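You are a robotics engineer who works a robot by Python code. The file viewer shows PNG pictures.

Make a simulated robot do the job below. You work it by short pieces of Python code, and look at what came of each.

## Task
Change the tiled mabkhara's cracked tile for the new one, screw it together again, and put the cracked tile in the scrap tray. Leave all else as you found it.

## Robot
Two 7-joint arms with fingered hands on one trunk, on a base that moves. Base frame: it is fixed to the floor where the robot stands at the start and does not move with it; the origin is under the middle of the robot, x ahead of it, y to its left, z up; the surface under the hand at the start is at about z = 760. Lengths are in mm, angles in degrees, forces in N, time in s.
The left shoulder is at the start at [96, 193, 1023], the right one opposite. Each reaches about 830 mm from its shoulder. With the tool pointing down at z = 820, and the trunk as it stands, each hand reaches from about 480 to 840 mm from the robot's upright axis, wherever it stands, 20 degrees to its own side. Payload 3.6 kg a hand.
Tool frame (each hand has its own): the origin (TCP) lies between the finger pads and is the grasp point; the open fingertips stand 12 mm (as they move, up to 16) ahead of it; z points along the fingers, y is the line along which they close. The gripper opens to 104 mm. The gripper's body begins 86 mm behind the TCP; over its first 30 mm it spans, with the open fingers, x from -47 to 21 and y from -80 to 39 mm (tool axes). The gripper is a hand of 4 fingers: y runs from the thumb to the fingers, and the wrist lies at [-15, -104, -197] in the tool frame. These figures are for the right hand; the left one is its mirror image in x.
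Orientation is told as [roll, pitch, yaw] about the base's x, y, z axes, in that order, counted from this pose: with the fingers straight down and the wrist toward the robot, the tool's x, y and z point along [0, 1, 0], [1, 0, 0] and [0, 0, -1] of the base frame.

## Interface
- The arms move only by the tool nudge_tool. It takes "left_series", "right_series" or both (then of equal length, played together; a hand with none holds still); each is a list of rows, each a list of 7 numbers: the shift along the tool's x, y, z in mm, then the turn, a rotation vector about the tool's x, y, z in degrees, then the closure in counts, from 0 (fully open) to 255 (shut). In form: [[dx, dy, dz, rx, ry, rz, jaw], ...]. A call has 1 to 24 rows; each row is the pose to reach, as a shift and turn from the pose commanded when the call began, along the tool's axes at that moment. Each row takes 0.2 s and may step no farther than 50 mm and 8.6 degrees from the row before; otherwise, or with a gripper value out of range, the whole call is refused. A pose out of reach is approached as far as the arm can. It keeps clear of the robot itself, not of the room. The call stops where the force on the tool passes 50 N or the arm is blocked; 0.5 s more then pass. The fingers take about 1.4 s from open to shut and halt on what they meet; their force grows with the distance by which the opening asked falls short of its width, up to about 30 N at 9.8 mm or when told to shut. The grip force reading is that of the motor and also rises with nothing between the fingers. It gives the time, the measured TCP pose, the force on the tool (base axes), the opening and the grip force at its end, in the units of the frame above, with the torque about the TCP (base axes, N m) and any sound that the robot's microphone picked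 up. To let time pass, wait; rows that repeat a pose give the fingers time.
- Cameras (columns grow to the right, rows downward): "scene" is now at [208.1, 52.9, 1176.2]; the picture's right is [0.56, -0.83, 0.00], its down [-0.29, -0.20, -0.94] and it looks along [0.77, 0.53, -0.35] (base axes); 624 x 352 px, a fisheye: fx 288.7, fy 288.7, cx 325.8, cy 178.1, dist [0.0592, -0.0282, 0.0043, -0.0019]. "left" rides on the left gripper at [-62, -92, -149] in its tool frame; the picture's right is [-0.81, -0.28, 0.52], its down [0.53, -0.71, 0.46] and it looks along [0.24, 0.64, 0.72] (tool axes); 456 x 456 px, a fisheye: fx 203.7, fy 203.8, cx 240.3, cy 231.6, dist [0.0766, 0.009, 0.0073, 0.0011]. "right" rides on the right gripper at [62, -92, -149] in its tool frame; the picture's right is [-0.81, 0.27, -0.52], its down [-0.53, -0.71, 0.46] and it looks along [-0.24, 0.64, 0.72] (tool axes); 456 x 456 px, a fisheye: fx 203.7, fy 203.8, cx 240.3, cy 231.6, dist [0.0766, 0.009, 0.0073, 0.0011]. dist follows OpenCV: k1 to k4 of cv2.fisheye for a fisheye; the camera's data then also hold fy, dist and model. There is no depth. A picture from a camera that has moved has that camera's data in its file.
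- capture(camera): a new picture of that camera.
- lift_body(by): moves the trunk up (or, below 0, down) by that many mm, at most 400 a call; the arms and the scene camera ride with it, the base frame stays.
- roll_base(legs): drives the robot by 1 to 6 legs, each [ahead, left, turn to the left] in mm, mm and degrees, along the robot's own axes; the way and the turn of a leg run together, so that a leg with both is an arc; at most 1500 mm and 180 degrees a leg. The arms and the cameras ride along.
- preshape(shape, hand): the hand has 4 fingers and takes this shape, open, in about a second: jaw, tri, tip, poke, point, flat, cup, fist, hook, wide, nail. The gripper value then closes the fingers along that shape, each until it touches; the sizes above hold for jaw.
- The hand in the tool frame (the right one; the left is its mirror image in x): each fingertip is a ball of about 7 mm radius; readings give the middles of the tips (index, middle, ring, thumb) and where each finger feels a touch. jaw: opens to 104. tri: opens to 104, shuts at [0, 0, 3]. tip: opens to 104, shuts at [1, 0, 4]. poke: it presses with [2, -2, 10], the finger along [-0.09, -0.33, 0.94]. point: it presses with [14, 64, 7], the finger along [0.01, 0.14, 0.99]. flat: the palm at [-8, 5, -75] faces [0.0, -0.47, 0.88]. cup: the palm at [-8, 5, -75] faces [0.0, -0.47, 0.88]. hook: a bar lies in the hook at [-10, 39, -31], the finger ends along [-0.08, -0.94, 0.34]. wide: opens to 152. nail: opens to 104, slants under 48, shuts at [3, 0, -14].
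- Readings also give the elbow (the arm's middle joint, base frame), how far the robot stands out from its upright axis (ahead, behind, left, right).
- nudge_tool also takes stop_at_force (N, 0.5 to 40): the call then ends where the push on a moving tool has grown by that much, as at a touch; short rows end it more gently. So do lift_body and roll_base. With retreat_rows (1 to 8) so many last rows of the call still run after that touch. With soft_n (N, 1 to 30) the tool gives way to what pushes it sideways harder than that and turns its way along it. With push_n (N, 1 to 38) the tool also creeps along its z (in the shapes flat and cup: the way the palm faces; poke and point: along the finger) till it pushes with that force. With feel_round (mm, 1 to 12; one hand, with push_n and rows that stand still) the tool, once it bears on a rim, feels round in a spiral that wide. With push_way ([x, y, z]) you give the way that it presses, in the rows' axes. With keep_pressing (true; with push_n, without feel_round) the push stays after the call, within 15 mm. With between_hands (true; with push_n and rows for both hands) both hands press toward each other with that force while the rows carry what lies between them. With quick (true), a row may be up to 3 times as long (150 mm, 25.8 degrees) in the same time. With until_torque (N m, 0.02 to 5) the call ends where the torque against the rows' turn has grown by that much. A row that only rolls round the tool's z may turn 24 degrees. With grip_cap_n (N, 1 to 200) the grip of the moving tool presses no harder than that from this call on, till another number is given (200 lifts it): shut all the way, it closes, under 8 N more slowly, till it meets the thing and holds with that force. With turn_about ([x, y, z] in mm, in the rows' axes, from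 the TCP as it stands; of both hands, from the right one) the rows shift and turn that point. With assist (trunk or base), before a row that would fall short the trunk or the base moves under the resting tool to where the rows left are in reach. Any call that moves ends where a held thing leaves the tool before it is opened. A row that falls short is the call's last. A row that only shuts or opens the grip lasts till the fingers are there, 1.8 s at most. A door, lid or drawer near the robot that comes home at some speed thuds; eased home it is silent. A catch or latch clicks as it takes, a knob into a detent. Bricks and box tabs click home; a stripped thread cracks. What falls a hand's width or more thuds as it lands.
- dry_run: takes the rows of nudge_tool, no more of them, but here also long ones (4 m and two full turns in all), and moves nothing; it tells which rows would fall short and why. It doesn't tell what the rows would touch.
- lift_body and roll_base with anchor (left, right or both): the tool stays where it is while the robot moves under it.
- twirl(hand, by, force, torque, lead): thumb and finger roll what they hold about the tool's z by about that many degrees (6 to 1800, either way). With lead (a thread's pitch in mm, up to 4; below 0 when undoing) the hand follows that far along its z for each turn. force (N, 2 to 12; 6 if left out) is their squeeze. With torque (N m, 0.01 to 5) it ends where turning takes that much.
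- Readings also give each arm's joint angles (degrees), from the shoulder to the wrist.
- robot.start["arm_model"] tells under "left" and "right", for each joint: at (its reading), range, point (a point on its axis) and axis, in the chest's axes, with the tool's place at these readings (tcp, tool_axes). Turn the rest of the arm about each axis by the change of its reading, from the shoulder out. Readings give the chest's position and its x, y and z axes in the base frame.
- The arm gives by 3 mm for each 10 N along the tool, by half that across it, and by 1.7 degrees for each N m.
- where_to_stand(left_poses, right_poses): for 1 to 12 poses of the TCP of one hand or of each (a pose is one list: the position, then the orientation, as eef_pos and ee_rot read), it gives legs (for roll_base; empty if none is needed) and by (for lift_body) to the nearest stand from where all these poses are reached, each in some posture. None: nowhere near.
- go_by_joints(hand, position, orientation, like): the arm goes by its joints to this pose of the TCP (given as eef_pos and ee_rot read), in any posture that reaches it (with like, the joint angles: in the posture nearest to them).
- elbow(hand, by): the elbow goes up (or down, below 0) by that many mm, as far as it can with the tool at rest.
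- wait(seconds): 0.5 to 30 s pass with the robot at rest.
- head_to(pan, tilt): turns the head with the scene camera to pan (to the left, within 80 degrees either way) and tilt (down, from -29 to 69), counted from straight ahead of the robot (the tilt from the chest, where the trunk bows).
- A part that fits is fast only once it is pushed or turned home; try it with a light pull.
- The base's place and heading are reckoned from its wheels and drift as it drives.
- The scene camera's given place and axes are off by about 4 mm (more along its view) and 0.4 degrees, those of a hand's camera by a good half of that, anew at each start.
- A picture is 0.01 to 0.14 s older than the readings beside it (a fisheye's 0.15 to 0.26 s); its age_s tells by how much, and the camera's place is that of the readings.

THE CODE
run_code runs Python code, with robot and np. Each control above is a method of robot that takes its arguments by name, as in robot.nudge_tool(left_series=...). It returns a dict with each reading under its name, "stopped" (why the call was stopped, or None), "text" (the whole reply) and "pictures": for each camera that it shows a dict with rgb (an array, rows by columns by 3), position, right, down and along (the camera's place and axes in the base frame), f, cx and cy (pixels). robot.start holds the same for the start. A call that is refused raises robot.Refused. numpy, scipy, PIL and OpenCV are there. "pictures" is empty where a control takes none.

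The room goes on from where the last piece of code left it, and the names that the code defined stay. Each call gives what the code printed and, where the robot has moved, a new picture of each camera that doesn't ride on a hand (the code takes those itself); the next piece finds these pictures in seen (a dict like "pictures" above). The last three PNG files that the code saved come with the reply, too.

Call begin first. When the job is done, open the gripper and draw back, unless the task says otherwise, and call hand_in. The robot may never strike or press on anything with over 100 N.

Request:
begin()

```text
The code runs in /workdir/runs/start0.
clock: 0.0
left_eef_pos: [330.9, 493.7, 1037.1]
left_ee_rot: [0.0, 0.0, 0.1]
left_wrist_force: [0.6, 0.1, -0.1]
left_moment: [0.02, 0.01, -0.01]
left_gripper_width: 103.8
left_finger_force: 0.1
left_shape: jaw
left_fingertips: [[-6.5, 57.6, 3.1], [10.7, 58.5, 4.6], [27.9, 60.4, -0.2], [0.3, -58.5, 1.5]]
left_joint angles: [12.3, 77.1, 84.2, 107.5, 90.7, -112.9, 5.0]
left_elbow: [79.5, 503.8, 982.9]
right_eef_pos: [412.8, 81.7, 1077.3]
right_ee_rot: [0.0, 0.0, 0.0]
right_wrist_force: [-0.4, 0.0, -0.2]
right_moment: [0.01, 0.0, -0.02]
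right_gripper_width: 103.6
right_finger_force: 0.0
right_shape: jaw
right_fingertips: [[6.1, 58.5, 3.0], [-11.3, 59.1, 4.4], [-28.1, 59.3, -0.2], [0.5, -59.1, 1.4]]
right_joint angles: [160.4, 8.3, -73.0, 103.2, -89.5, 106.8, -85.5]
right_elbow: [349.1, -209.8, 1203.5]
trunk travel left (down, up): [-250.0, 286.0]
robot x, y, heading: [0.7, -2.3, 0.0]
stands out: [488.0, 292.0, 584.0, 271.0]
chest position: [79.9, -0.2, 1035.6]
chest axes: [[0.8012, 0.0, -0.5984], [0.0, 1.0, 0.0], [0.5984, 0.0, 0.8012]]
head pan, tilt: [34.1, 20.6]
at 0 s; pictures: scene
```

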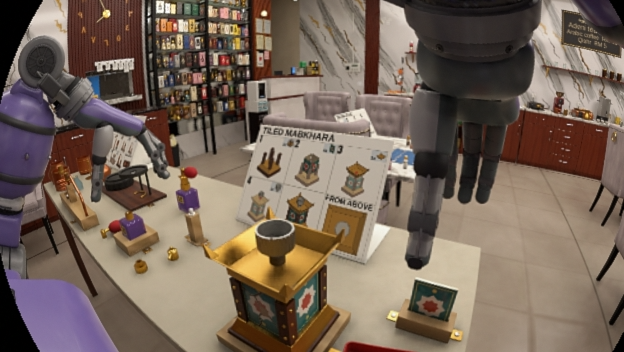

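```python
import numpy as np, cv2
from PIL import Image
print(robot.start.keys())
for k,v in robot.start.items():
    if k not in('pictures','text'): print(k, v)
def save(p,name,scale=2):
    im=Image.fromarray(p['rgb']); im=im.resize((im.width*scale,im.height*scale),Image.LANCZOS); im.save(name)
for c in ['scene','left','right']:
    r=robot.capture(camera=c)
    p=r['pictures'][c]
    print({k:v for k,v in p.items() if k!='rgb'})
    save(p,c+'.png',3 if c=='scene' else 2)
```

```text
dict_keys(['stopped', 'text', 'clock', 'left_eef_pos', 'left_ee_rot', 'left_wrist_force', 'left_moment', 'left_gripper_width', 'left_finger_force', 'left_shape', 'left_fingertips', 'left_joint angles', 'left_elbow', 'right_eef_pos', 'right_ee_rot', 'right_wrist_force', 'right_moment', 'right_gripper_width', 'right_finger_force', 'right_shape', 'right_fingertips', 'right_joint angles', 'right_elbow', 'trunk travel left (down, up)', 'robot x, y, heading', 'stands out', 'chest position', 'chest axes', 'head pan, tilt', 'pictures', 'arm_model'])
stopped None
clock 0.0
left_eef_pos [330.9, 493.7, 1037.1]
left_ee_rot [0.0, 0.0, 0.1]
left_wrist_force [0.6, 0.1, -0.1]
left_moment [0.02, 0.01, -0.01]
left_gripper_width 103.8
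left_finger_force 0.1
left_shape jaw
left_fingertips [[-6.5, 57.6, 3.1], [10.7, 58.5, 4.6], [27.9, 60.4, -0.2], [0.3, -58.5, 1.5]]
left_joint angles [12.3, 77.1, 84.2, 107.5, 90.7, -112.9, 5.0]
left_elbow [79.5, 503.8, 982.9]
right_eef_pos [412.8, 81.7, 1077.3]
right_ee_rot [0.0, 0.0, 0.0]
right_wrist_force [-0.4, 0.0, -0.2]
right_moment [0.01, 0.0, -0.02]
right_gripper_width 103.6
right_finger_force 0.0
right_shape jaw
right_fingertips [[6.1, 58.5, 3.0], [-11.3, 59.1, 4.4], [-28.1, 59.3, -0.2], [0.5, -59.1, 1.4]]
right_joint angles [160.4, 8.3, -73.0, 103.2, -89.5, 106.8, -85.5]
right_elbow [349.1, -209.8, 1203.5]
trunk travel left (down, up) [-250.0, 286.0]
robot x, y, heading [0.7, -2.3, 0.0]
stands out [488.0, 292.0, 584.0, 271.0]
chest position [79.9, -0.2, 1035.6]
chest axes [[0.8012, 0.0, -0.5984], [0.0, 1.0, 0.0], [0.5984, 0.0, 0.8012]]
head pan, tilt [34.1, 20.6]
arm_model {'left': {'at': [12.31, 77.06, 84.16, 107.53, 90.66, -112.9, 5.0], 'range': [[-66.0, 170.0], [-23.0, 147.0], [-147.0, 147.0], [2.0, 144.0], [-164.0, 164.0], [-115.0, 115.0], [-172.0, 172.0]], 'point': [[20.0, 124.6, 0.0], [20.0, 192.6, 0.0], [24.5, 283.8, -20.5], [31.8, 503.2, -40.0], [21.4, 524.8, 53.6], [-1.4, 508.9, 247.5], [51.4, 508.9, 232.1]], 'axis': [[0.0, -1.0, 0.0], [0.977, 0.0, 0.2132], [-0.0478, -0.9746, 0.2188], [0.9931, -0.0228, 0.1152], [0.1166, 0.081, -0.9899], [-0.0247, -0.9961, -0.0844], [-0.96, 0.0, 0.28]], 'slides': [False, False, False, False, False, False, False], 'tcp': [200.3, 493.9, 151.9], 'tool_axes': [[0.0003, 1.0, 0.0007], [0.8013, -0.0006, 0.5982], [0.5982, 0.0004, -0.8013]]}, 'right': {'at': [160.4, 8.31, -73.05, 103.19, -89.51, 106.78, -85.53], 'range': [[-66.0, 170.0], [-23.0, 147.0], [-147.0, 147.0], [2.0, 144.0], [-164.0, 164.0], [-115.0, 115.0], [-172.0, 172.0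]], 'point': [[20.0, -124.6, 0.0], [20.0, -192.6, 0.0], [51.1, -206.1, 87.3], [116.9, -210.1, 297.5], [97.3, -119.9, 326.3], [39.0, 67.0, 328.2], [91.8, 67.0, 312.8]], 'axis': [[0.0, -1.0, 0.0], [0.9421, 0.0, -0.3354], [0.3319, -0.1446, 0.9322], [-0.9153, -0.2885, 0.2812], [-0.298, 0.9545, 0.0094], [-0.2789, -0.0777, -0.9572], [0.9601, 0.0, -0.2798]], 'slides': [False, False, False, False, False, False, False], 'tcp': [240.7, 82.0, 232.6], 'tool_axes': [[0.0001, 1.0, 0.0003], [0.8012, -0.0003, 0.5984], [0.5984, 0.0002, -0.8012]]}}
{'position': array([ 208.1,   52.9, 1176.2]), 'right': array([ 0.5612, -0.8277,  0.    ]), 'down': array([-0.2912, -0.1974, -0.9361]), 'along': array([ 0.7748,  0.5253, -0.3518]), 'f': 288.7, 'cx': 325.8, 'cy': 178.1, 'fy': 288.7, 'dist': array([ 0.0592, -0.0282,  0.0043, -0.0019]), 'model': 'fisheye', 'age_s': 0.203}
{'position': array([ 237.8,  432.7, 1184.9]), 'right': array([-0.2756, -0.8101, -0.5175]), 'down': array([-0.7133,  0.5331, -0.4548]), 'along': array([ 0.6443,  0.2438, -0.7248]), 'f': 203.7, 'cx': 240.3, 'cy': 231.6, 'fy': 203.8, 'dist': array([0.0766, 0.009 , 0.0073, 0.0011]), 'model': 'fisheye', 'age_s': 0.191}
{'position': array([ 321.3,  144.3, 1224.4]), 'right': array([ 0.2741, -0.8109,  0.517 ]), 'down': array([-0.714 , -0.5317, -0.4555]), 'along': array([ 0.6443, -0.2443, -0.7248]), 'f': 203.7, 'cx': 240.3, 'cy': 231.6, 'fy': 203.8, 'dist': array([0.0766, 0.009 , 0.0073, 0.0011]), 'model': 'fisheye', 'age_s': 0.236}
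at 0 s; pictures: scene.png, left.png, right.png
```

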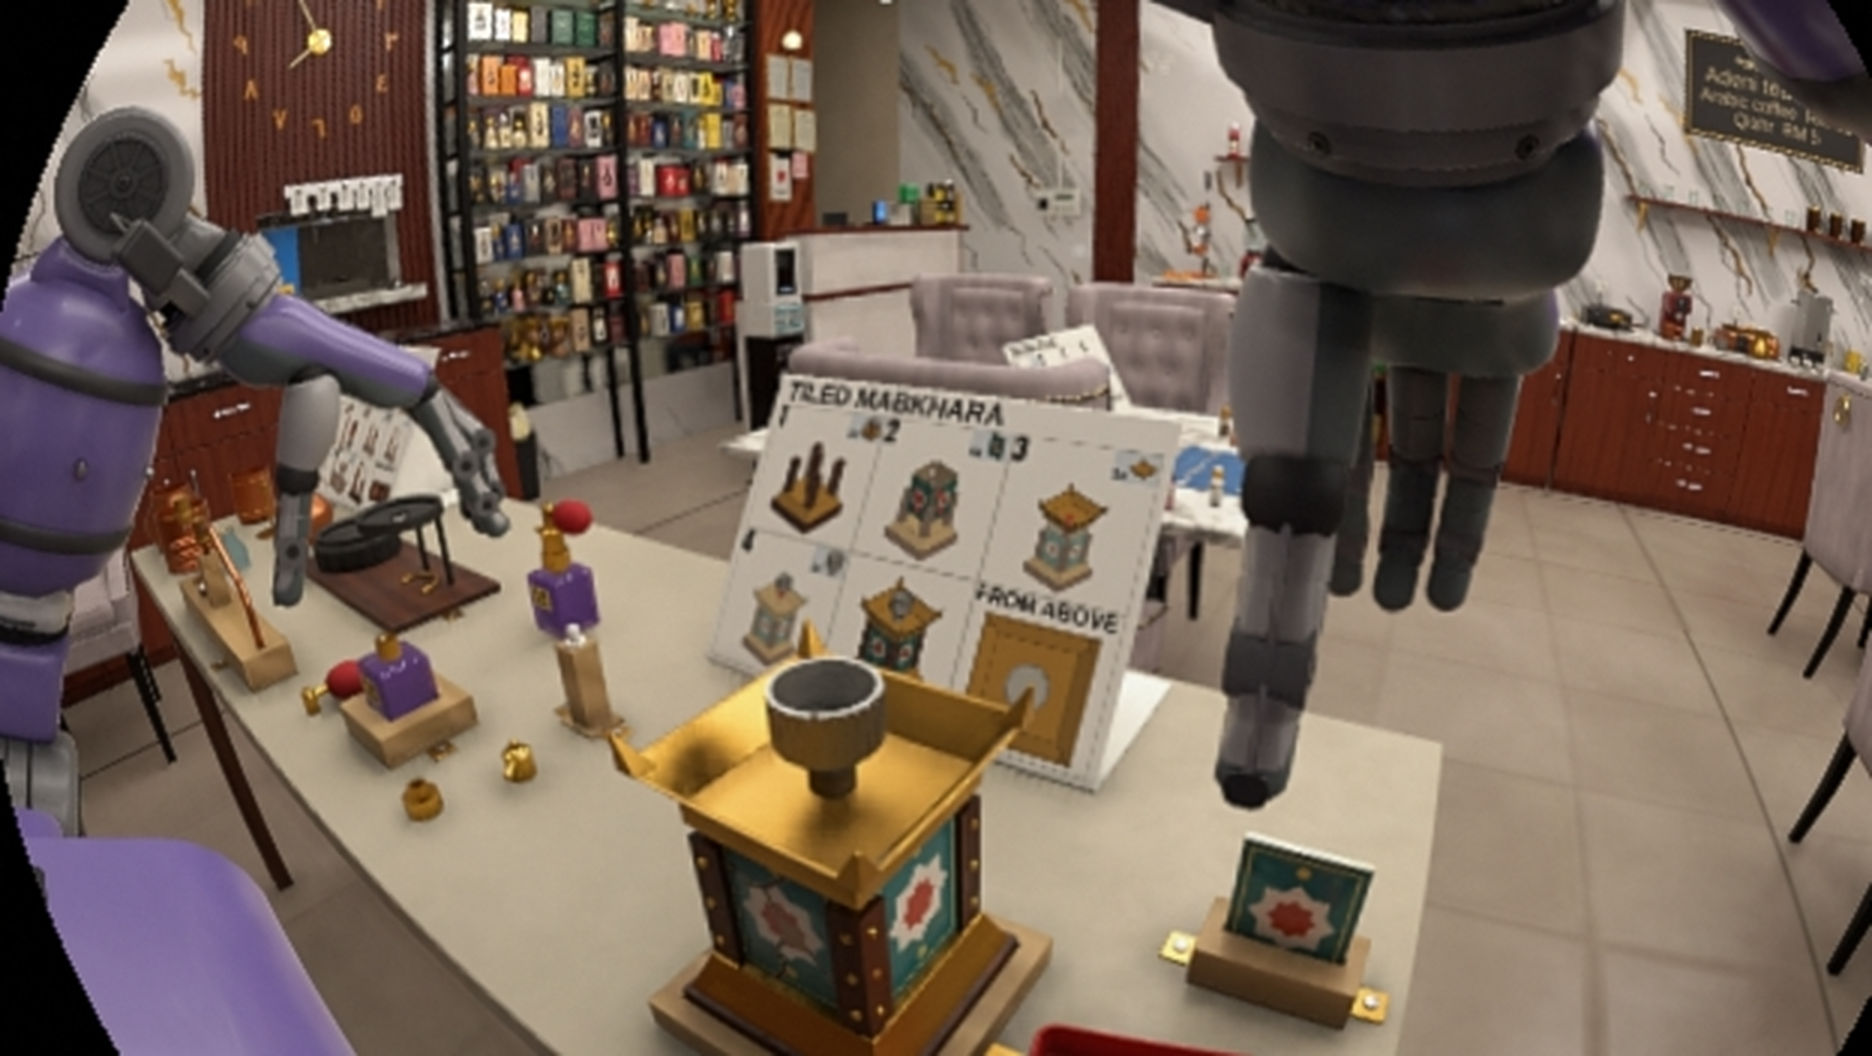

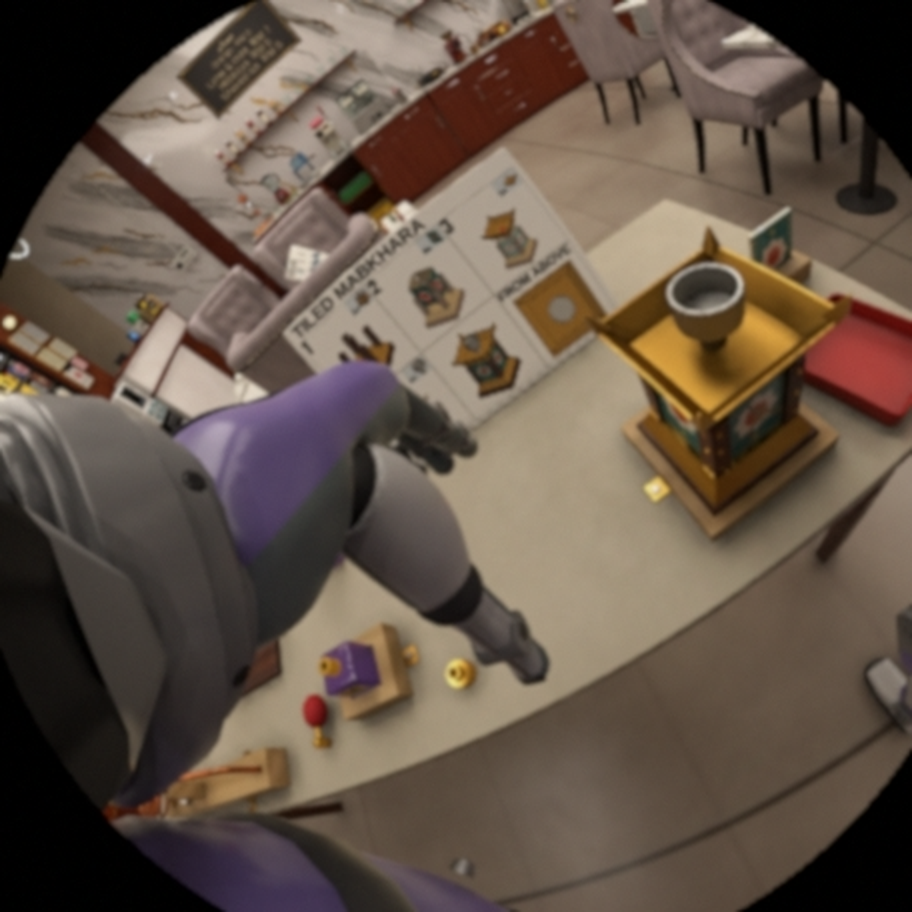

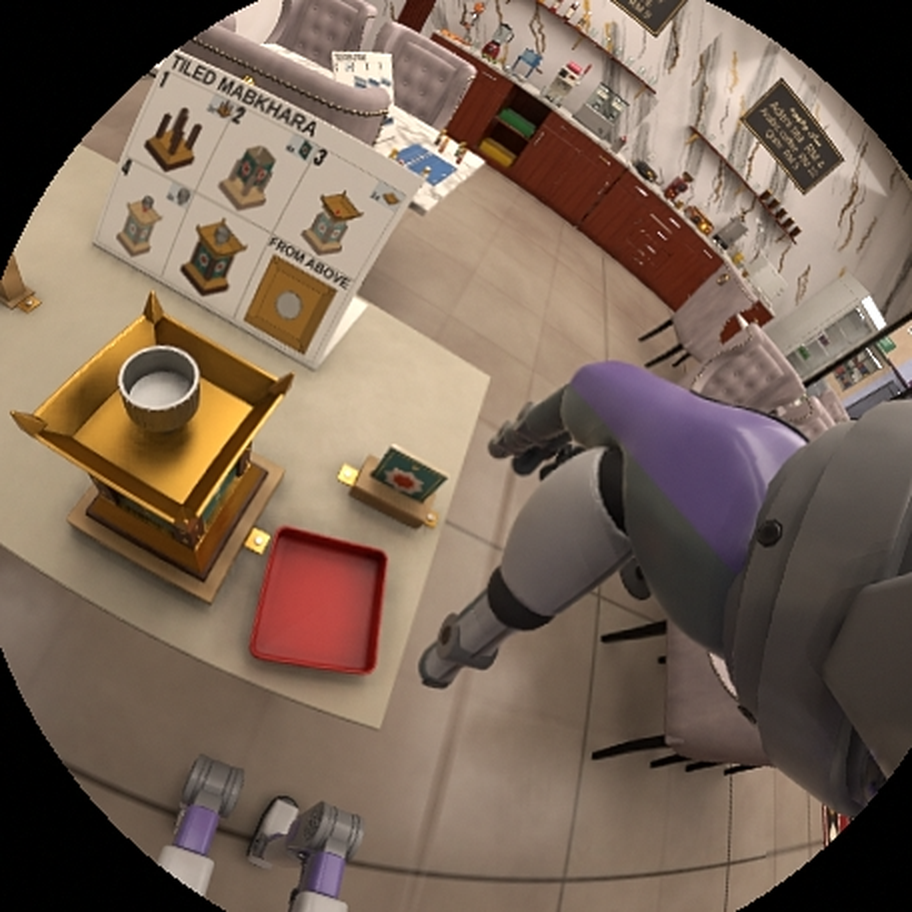

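```python
from scipy.spatial.transform import Rotation as Rot
def cap(c):
    return robot.capture(camera=c)['pictures'][c]
def Rcam(p): return np.stack([p['right'],p['down'],p['along']],1)
def proj(p,X):
    X=np.atleast_2d(np.array(X,float)); v=(X-p['position'])@Rcam(p)
    r=np.hypot(v[:,0],v[:,1]); th=np.arctan2(r,v[:,2]); k=p['dist']
    td=th*(1+k[0]*th**2+k[1]*th**4+k[2]*th**6+k[3]*th**8)
    s=td/np.maximum(r,1e-9)
    return np.stack([p['cx']+p['f']*v[:,0]*s,p['cy']+p['fy']*v[:,1]*s],1)
def ray(p,u,v):
    x=(u-p['cx'])/p['f']; y=(v-p['cy'])/p['fy']; td=np.hypot(x,y); k=p['dist']; th=td
    for i in range(20):
        f=th*(1+k[0]*th**2+k[1]*th**4+k[2]*th**6+k[3]*th**8)-td
        th-=f/(1+3*k[0]*th**2+5*k[1]*th**4+7*k[2]*th**6+9*k[3]*th**8)
    d=np.array([x/td*np.sin(th),y/td*np.sin(th),np.cos(th)])
    d=Rcam(p)@d
    return d/np.linalg.norm(d)
def tri(obs):
    A=np.zeros((3,3));b=np.zeros(3)
    for o,d in obs:
        M=np.eye(3)-np.outer(d,d);A+=M;b+=M@o
    X=np.linalg.solve(A,b)
    return X,[round(float(np.linalg.norm(np.cross(X-o,d))),1) for o,d in obs]
def R_(p,u,v): return (p['position'],ray(p,u,v))
def onz(o_d,z):
    o,d=o_d; return o+d*(z-o[2])/d[2]
class View:
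    # virtual pinhole view looking at a target
    def __init__(s,p,target=None,fov=30,size=900,up=(0,0,1),px=None):
        s.p=p; o=p['position']
        a=(np.array(target,float)-o) if px is None else ray(p,*px)
        a=a/np.linalg.norm(a)
        r=np.cross(a,np.array(up,float)); r/=np.linalg.norm(r); d=np.cross(a,r)
        s.R=np.stack([r,d,a],1); s.f=size/2/np.tan(np.radians(fov/2)); s.c=(size-1)/2; s.size=size
        uu,vv=np.meshgrid(np.arange(size),np.arange(size))
        D=np.stack([(uu-s.c)/s.f,(vv-s.c)/s.f,np.ones_like(uu,float)],-1).reshape(-1,3)@s.R.T
        m=proj(p,o+D*100).reshape(size,size,2).astype(np.float32)
        s.img=cv2.remap(np.ascontiguousarray(p['rgb']),m[...,0],m[...,1],cv2.INTER_CUBIC)
    def ray(s,u,v):
        d=s.R@np.array([(u-s.c)/s.f,(v-s.c)/s.f,1]); return (s.p['position'],d/np.linalg.norm(d))
    def proj(s,X):
        v=(np.atleast_2d(np.array(X,float))-s.p['position'])@s.R
        return np.stack([s.c+s.f*v[:,0]/v[:,2],s.c+s.f*v[:,1]/v[:,2]],1)
    def save(s,name,pts=None,lines=None,grid=False,gamma=1.0):
        im=s.img.copy()
        if gamma!=1.0: im=(255*(im/255.)**gamma).astype(np.uint8)
        if grid:
            for g in range(0,s.size,100):
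                for h in range(0,s.size,100): cv2.drawMarker(im,(g,h),(0,255,255),cv2.MARKER_CROSS,6,1)
        if pts is not None:
            for q in s.proj(pts): cv2.circle(im,(int(round(q[0])),int(round(q[1]))),3,(0,255,0),-1)
        if lines is not None:
            for L in lines:
                q=np.round(s.proj(L)*16).astype(np.int32); cv2.polylines(im,[q],False,(0,255,0),1,cv2.LINE_AA,4)
        Image.fromarray(im).save(name); return s
S0=cap('scene');L0=cap('left');R0=cap('right')
View(S0,px=(315,190),fov=36,size=1000).save('a.png')
vs=View(S0,px=(285,285),fov=36,size=900).save('b.png')
vr=View(R0,px=(82,220),fov=50,size=900).save('c.png')
```

```text
at 0 s; pictures: a.png, b.png, c.png
```

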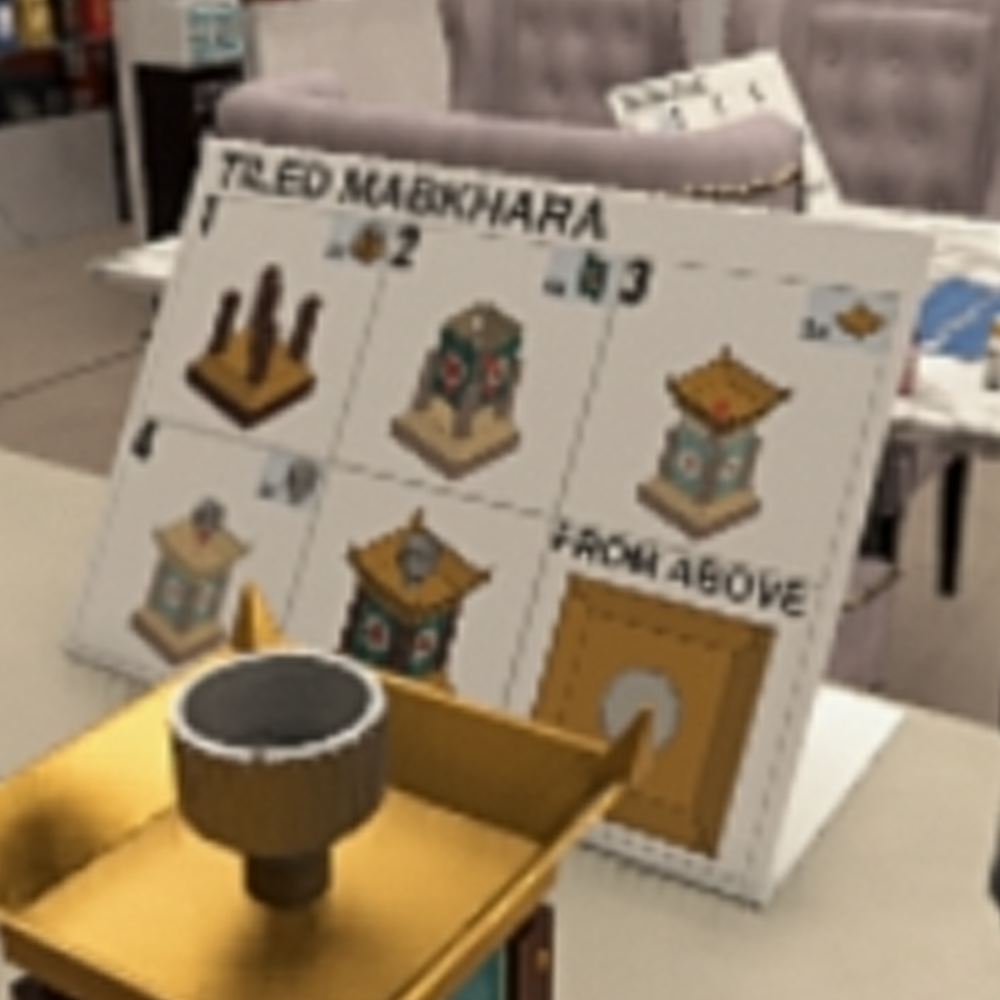

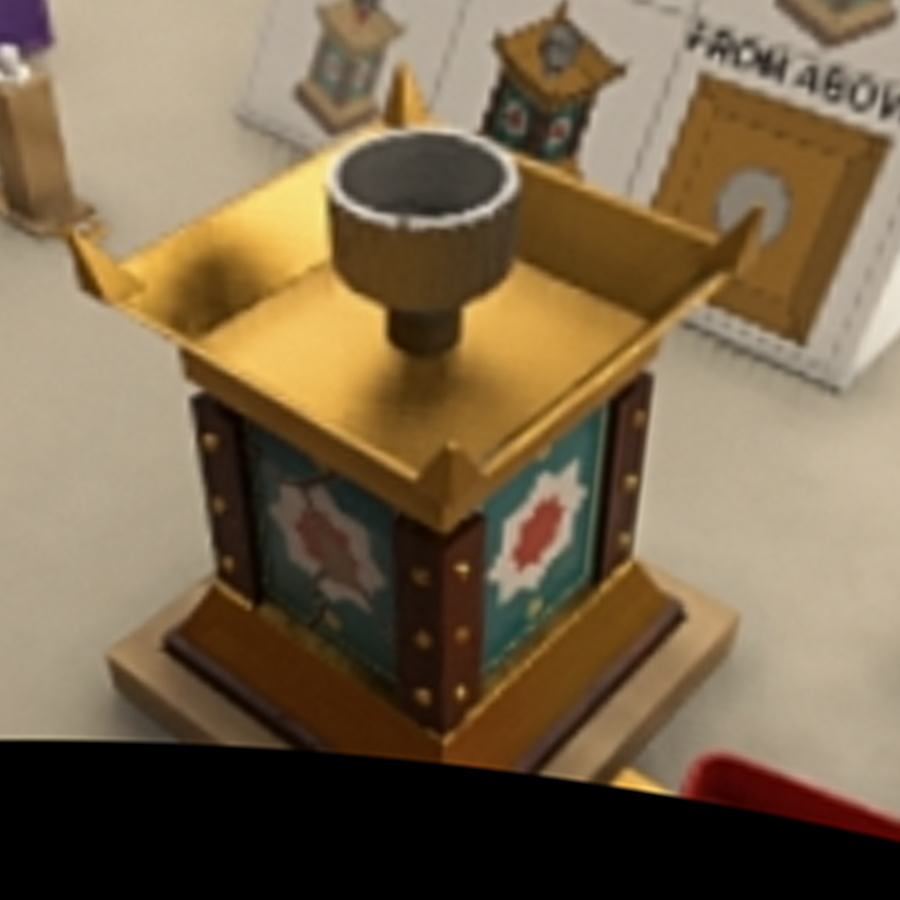

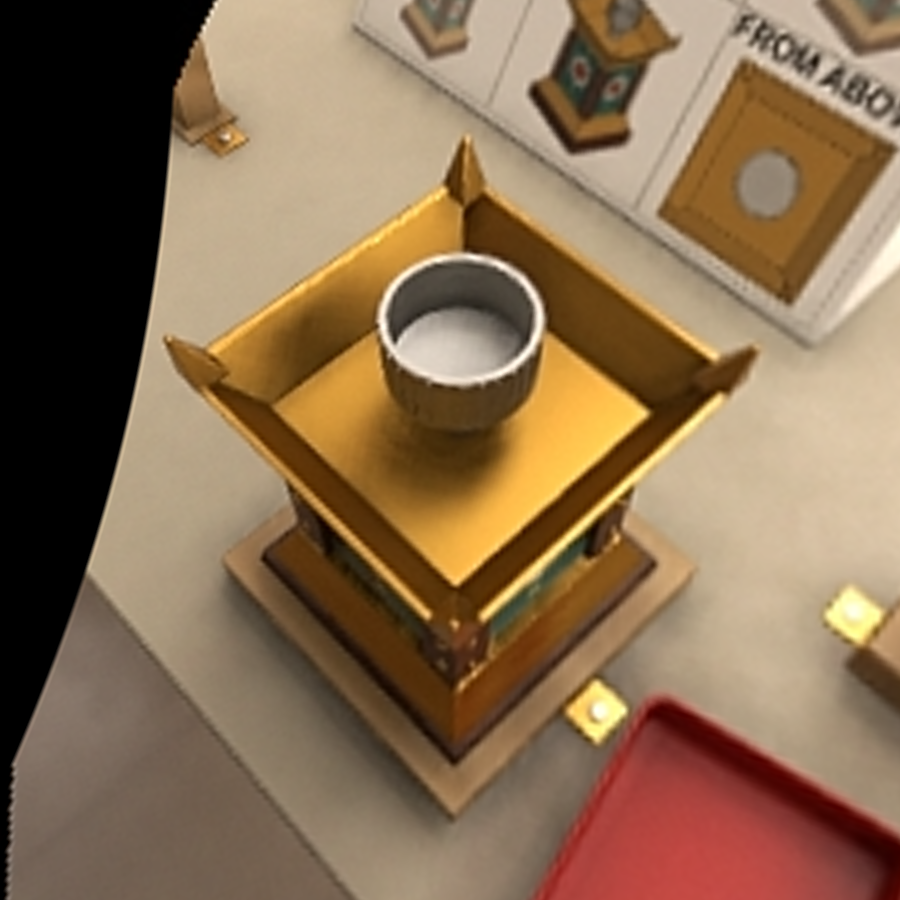

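```python
for n,a,b in [('far',(403,63),(467,136)),('left',(72,228),(165,338)),('right',(765,206),(757,346)),('cup',(424,177),(462,319)),('boardL',(108,657),(224,556)),('boardR',(739,612),(696,568)),('footL',(165,640),(262,556)),('footR',(684,605),(656,563))]:
    print(n,tri([vs.ray(*a),vr.ray(*b)]))
vl=View(L0,px=(360,185),fov=45,size=900).save('a.png')
r=robot.head_to(pan=32,tilt=42)
S1=cap('scene'); save(S1,'b.png',3); print({k:v for k,v in S1.items() if k!='rgb'})
```

```text
far (array([513.23459689, 372.00571141, 963.44181116]), [3.0, 3.0])
left (array([370.79528586, 357.55944406, 967.70086053]), [2.4, 2.4])
right (array([523.11170604, 231.37482268, 963.7548007 ]), [2.3, 2.3])
cup (array([446.23522265, 294.16885753, 978.93991326]), [2.6, 2.6])
boardL (array([359.23535392, 374.29092441, 780.86531157]), [3.4, 3.4])
boardR (array([532.08123591, 217.33396796, 792.14875865]), [3.1, 3.1])
footL (array([372.50159764, 354.78125885, 795.40263184]), [2.9, 2.9])
footR (array([515.69471469, 230.59037001, 798.54348862]), [3.5, 3.5])
{'position': array([ 207.7,   51.5, 1168. ]), 'right': array([ 0.5526, -0.8334,  0.    ]), 'down': array([-0.3602, -0.2389, -0.9018]), 'along': array([ 0.7516,  0.4984, -0.4322]), 'f': 288.7, 'cx': 325.8, 'cy': 178.1, 'fy': 288.7, 'dist': array([ 0.0592, -0.0282,  0.0043, -0.0019]), 'model': 'fisheye', 'age_s': 0.227}
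at 1 s; pictures: scene, a.png, b.png
```

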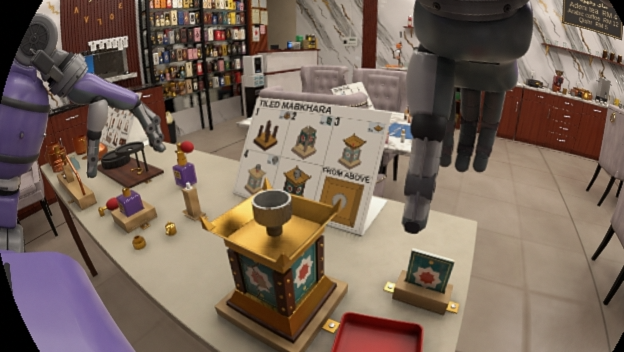

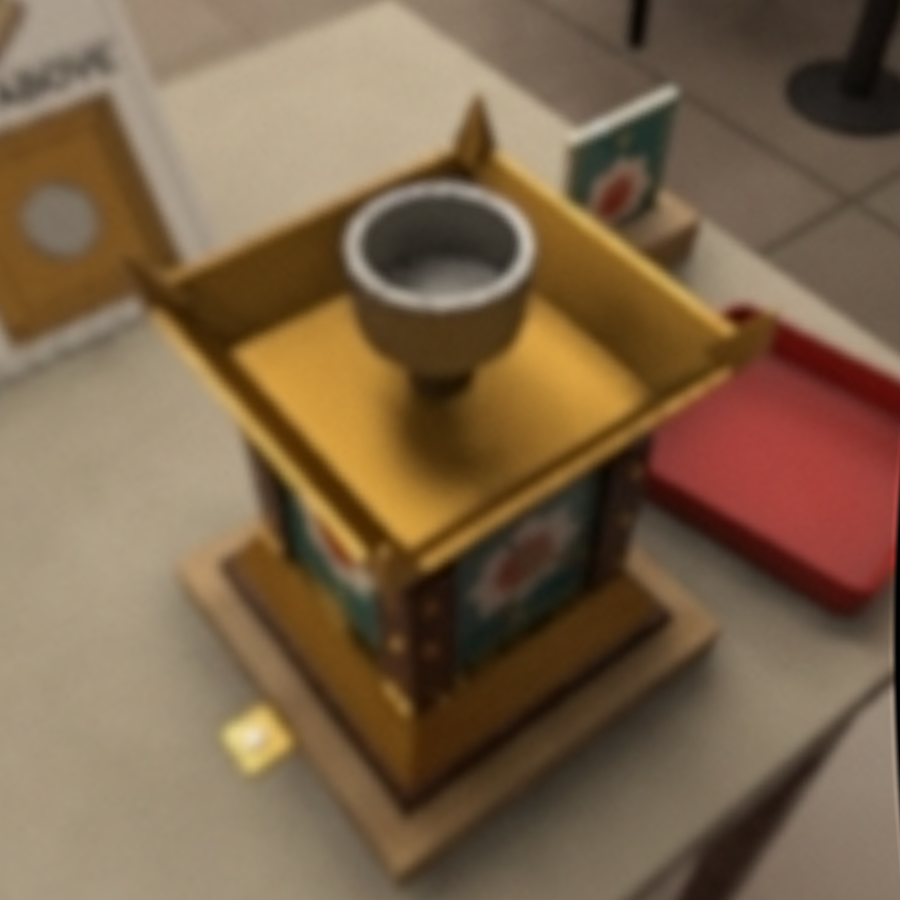

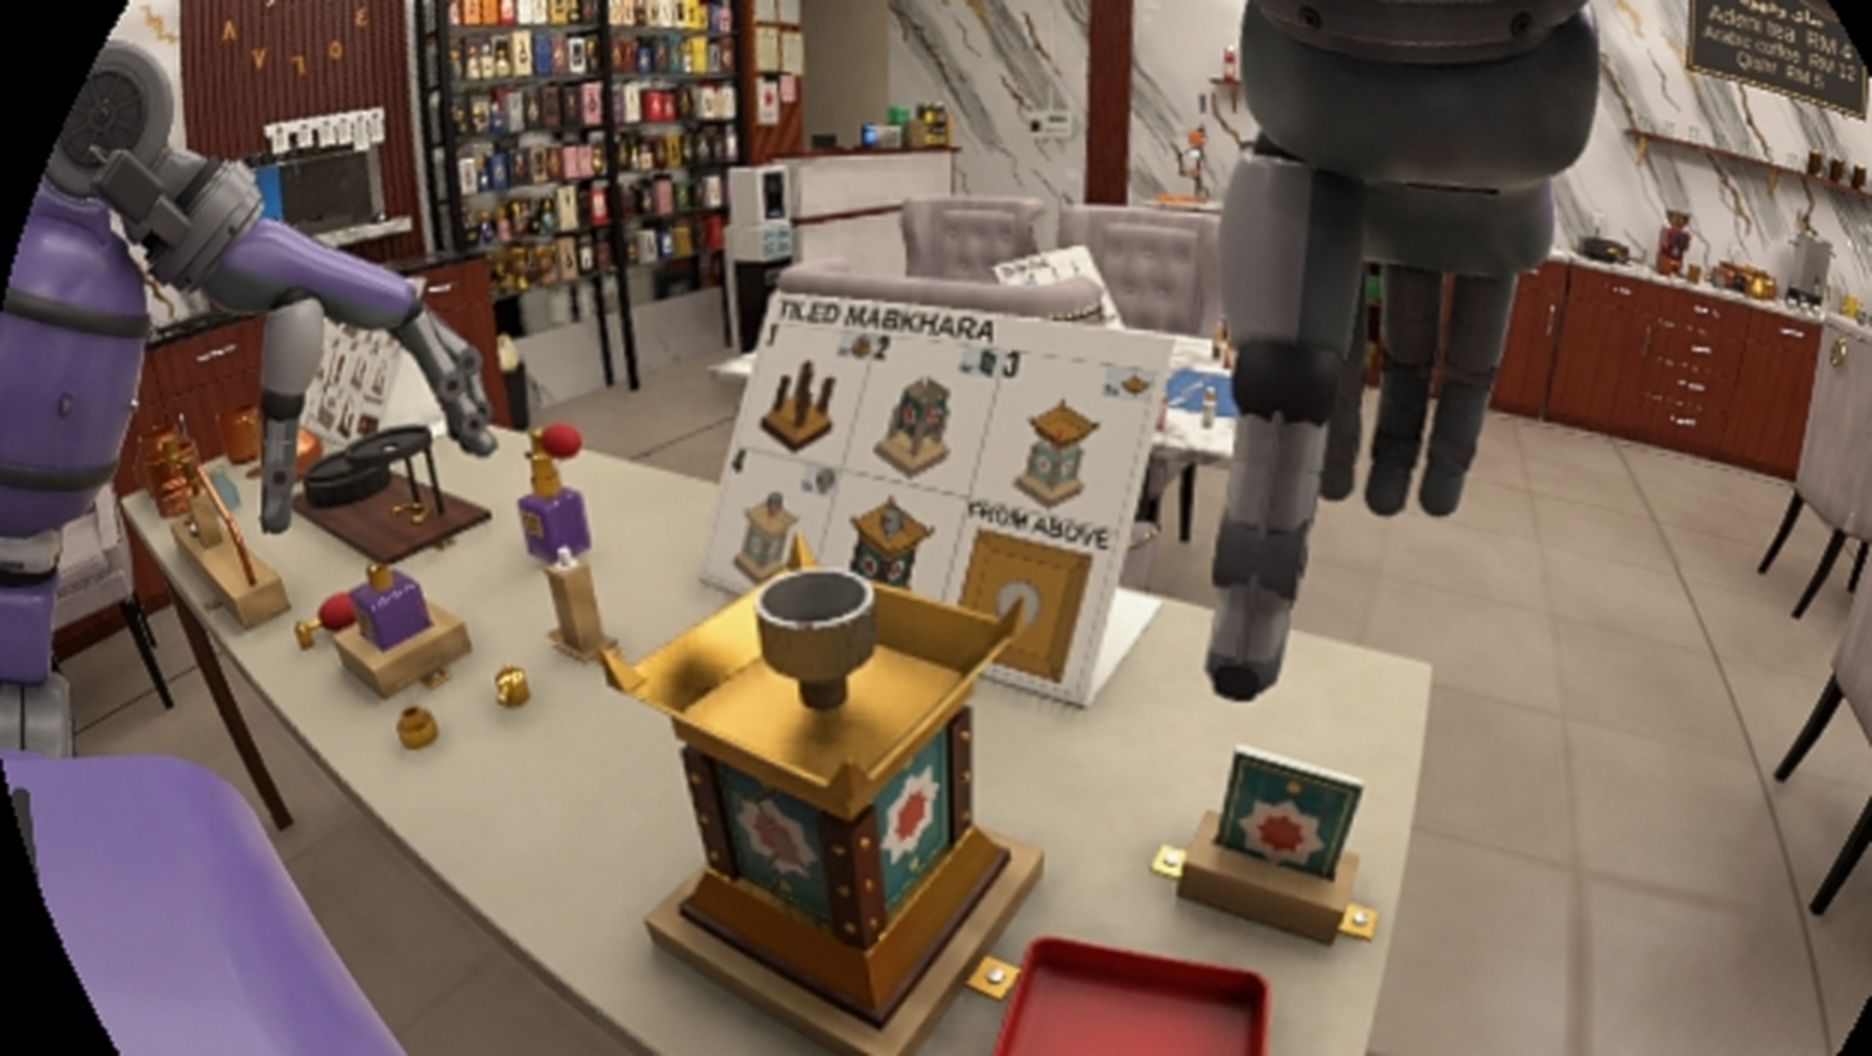

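```python
def ortho(p,z,x0,x1,y0,y1,s=1.0,name=None,step=50):
    # picture: up = +x, left = +y
    xs=np.arange(x1,x0,-1/s); ys=np.arange(y1,y0,-1/s)
    YY,XX=np.meshgrid(ys,xs)
    m=proj(p,np.stack([XX.ravel(),YY.ravel(),np.full(XX.size,z)],1)).reshape(*XX.shape,2).astype(np.float32)
    im=cv2.remap(np.ascontiguousarray(p['rgb']),m[...,0],m[...,1],cv2.INTER_CUBIC)
    for x in range(int(np.ceil(x0/step)*step),int(x1),step):
        for y in range(int(np.ceil(y0/step)*step),int(y1),step):
            cv2.drawMarker(im,(int((y1-y)*s),int((x1-x)*s)),(0,255,255),cv2.MARKER_CROSS,6,1)
        cv2.putText(im,str(x),(2,int((x1-x)*s)+4),0,0.4,(0,0,255),1)
    for y in range(int(np.ceil(y0/step)*step),int(y1),step):
        cv2.putText(im,str(y),(int((y1-y)*s)-12,12),0,0.4,(0,0,255),1)
    if name: Image.fromarray(im).save(name)
    return im
ortho(R0,760,250,900,-50,850,1.3,'a.png'); ortho(L0,760,250,900,-50,850,1.3,'b.png'); ortho(S1,760,250,900,-50,850,1.3,'c.png')
print(r['text'])
```

```text
clock: 1.1
left_eef_pos: [330.9, 493.7, 1037.1]
left_ee_rot: [0.0, 0.0, 0.1]
left_wrist_force: [-0.2, 0.2, 0.1]
left_moment: [-0.01, -0.01, -0.02]
left_gripper_width: 103.8
left_finger_force: 0.1
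left_shape: jaw
left_fingertips: [[-6.5, 57.6, 3.1], [10.7, 58.5, 4.6], [27.9, 60.4, -0.2], [0.3, -58.5, 1.5]]
left_joint angles: [12.3, 77.1, 84.2, 107.5, 90.7, -112.9, 5.0]
left_elbow: [79.5, 503.8, 982.9]
right_eef_pos: [412.8, 81.7, 1077.3]
right_ee_rot: [0.0, 0.0, 0.0]
right_wrist_force: [-0.2, -0.4, 0.5]
right_moment: [-0.01, -0.02, 0.0]
right_gripper_width: 103.6
right_finger_force: 0.1
right_shape: jaw
right_fingertips: [[6.1, 58.5, 3.0], [-11.3, 59.1, 4.4], [-28.1, 59.3, -0.2], [0.5, -59.1, 1.4]]
right_joint angles: [160.4, 8.3, -73.0, 103.2, -89.5, 106.8, -85.5]
right_elbow: [349.1, -209.8, 1203.5]
trunk travel left (down, up): [-250.0, 286.0]
robot x, y, heading: [0.7, -2.3, 0.0]
stands out: [488.0, 292.0, 584.0, 271.0]
chest position: [79.9, -0.2, 1035.6]
chest axes: [[0.8012, 0.0, -0.5984], [0.0, 1.0, 0.0], [0.5984, 0.0, 0.8012]]
head pan, tilt: [33.5, 25.6]
cut short: leg 1
at 1 s; pictures: a.png, b.png, c.png
```

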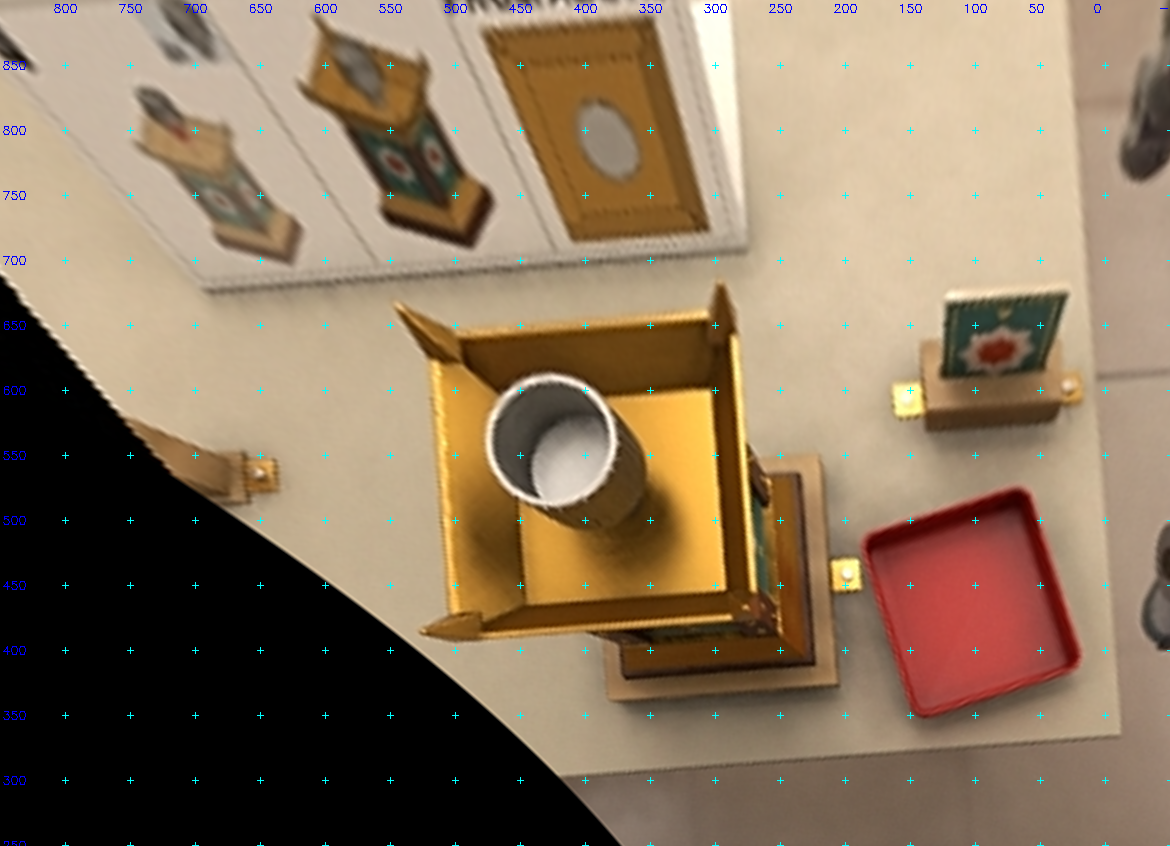

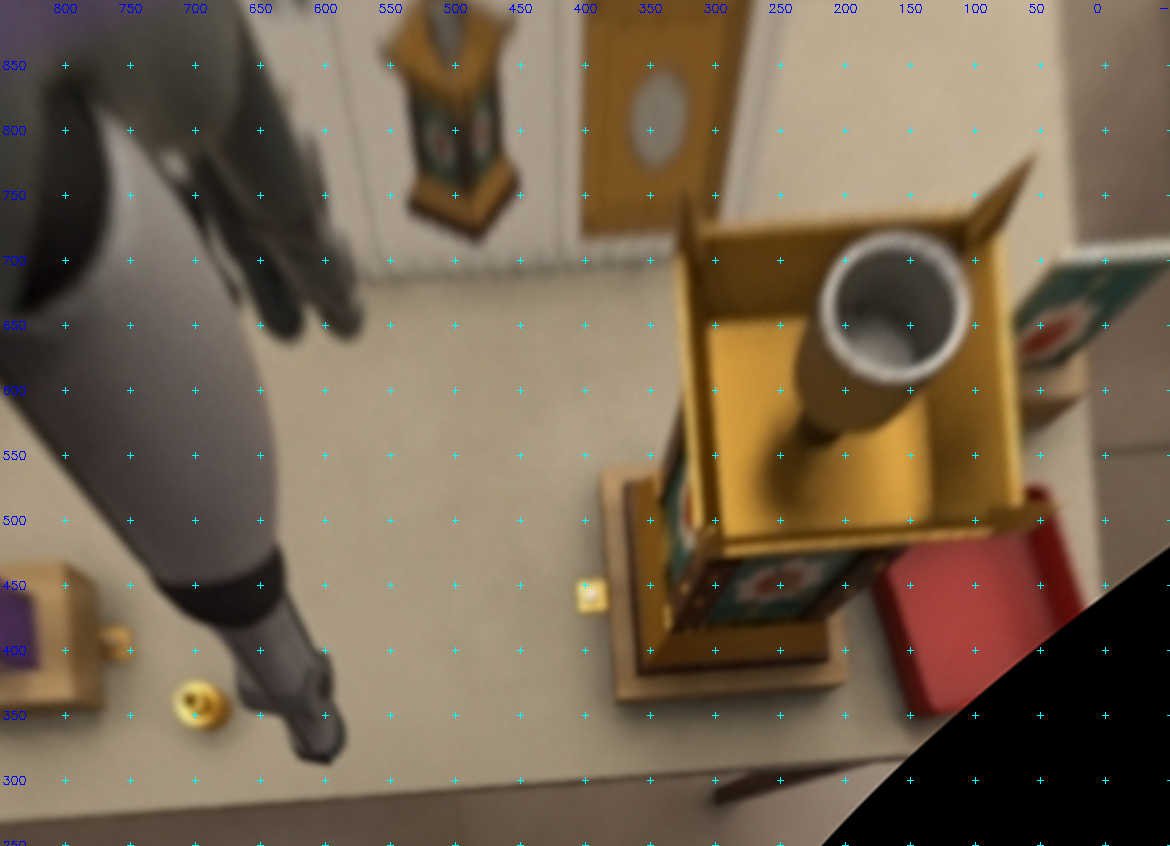

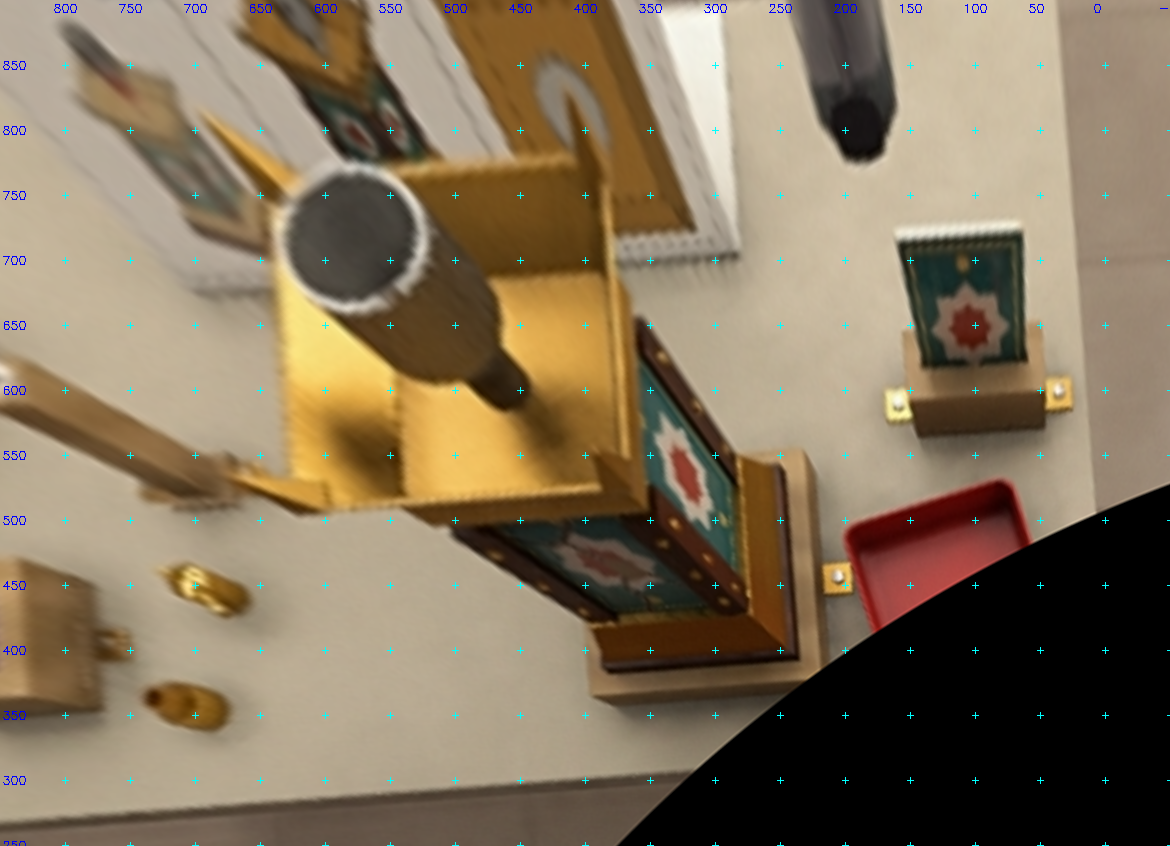

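```python
ST={}
def upd(r,show=True):
    ST.update({k:v for k,v in r.items() if k!='pictures'})
    if show: print(r['text'])
    return r
r=upd(robot.lift_body(by=200))
r=upd(robot.head_to(pan=55,tilt=50),False); print(r['head pan, tilt'],r['stopped'])
S=cap('scene'); save(S,'a.png',2)
L=cap('left'); save(L,'b.png',2)
R=cap('right'); save(R,'c.png',2)
```

```text
clock: 4.1
left_eef_pos: [333.1, 494.0, 1236.2]
left_ee_rot: [0.0, 0.1, 0.0]
left_wrist_force: [-0.3, 0.0, -0.5]
left_moment: [-0.01, 0.03, 0.0]
left_gripper_width: 103.8
left_finger_force: 0.0
left_shape: jaw
left_fingertips: [[-6.5, 57.6, 3.1], [10.7, 58.5, 4.6], [27.9, 60.4, -0.2], [0.3, -58.5, 1.5]]
left_joint angles: [28.6, 79.0, 53.2, 103.5, 85.4, -112.6, 4.9]
left_elbow: [77.0, 502.5, 1186.8]
right_eef_pos: [412.1, 82.6, 1275.5]
right_ee_rot: [-0.1, 0.1, 0.0]
right_wrist_force: [-0.6, 0.0, -0.2]
right_moment: [0.0, -0.02, 0.05]
right_gripper_width: 103.6
right_finger_force: 0.0
right_shape: jaw
right_fingertips: [[6.1, 58.5, 3.0], [-11.3, 59.1, 4.4], [-28.1, 59.3, -0.2], [0.5, -59.1, 1.4]]
right_joint angles: [144.3, 8.2, -74.1, 97.2, -94.0, 105.7, -92.4]
right_elbow: [321.0, -208.9, 1386.9]
trunk travel left (down, up): [-450.0, 86.0]
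robot x, y, heading: [0.7, -2.3, 0.0]
stands out: [488.0, 260.0, 584.0, 268.0]
chest position: [37.5, -0.4, 1228.3]
chest axes: [[0.9186, 0.0, -0.3951], [0.0, 1.0, 0.0], [0.3951, 0.0, 0.9186]]
head pan, tilt: [33.5, 25.6]
[55.0, 50.0] None
at 5 s; pictures: scene, a.png, b.png, c.png
```

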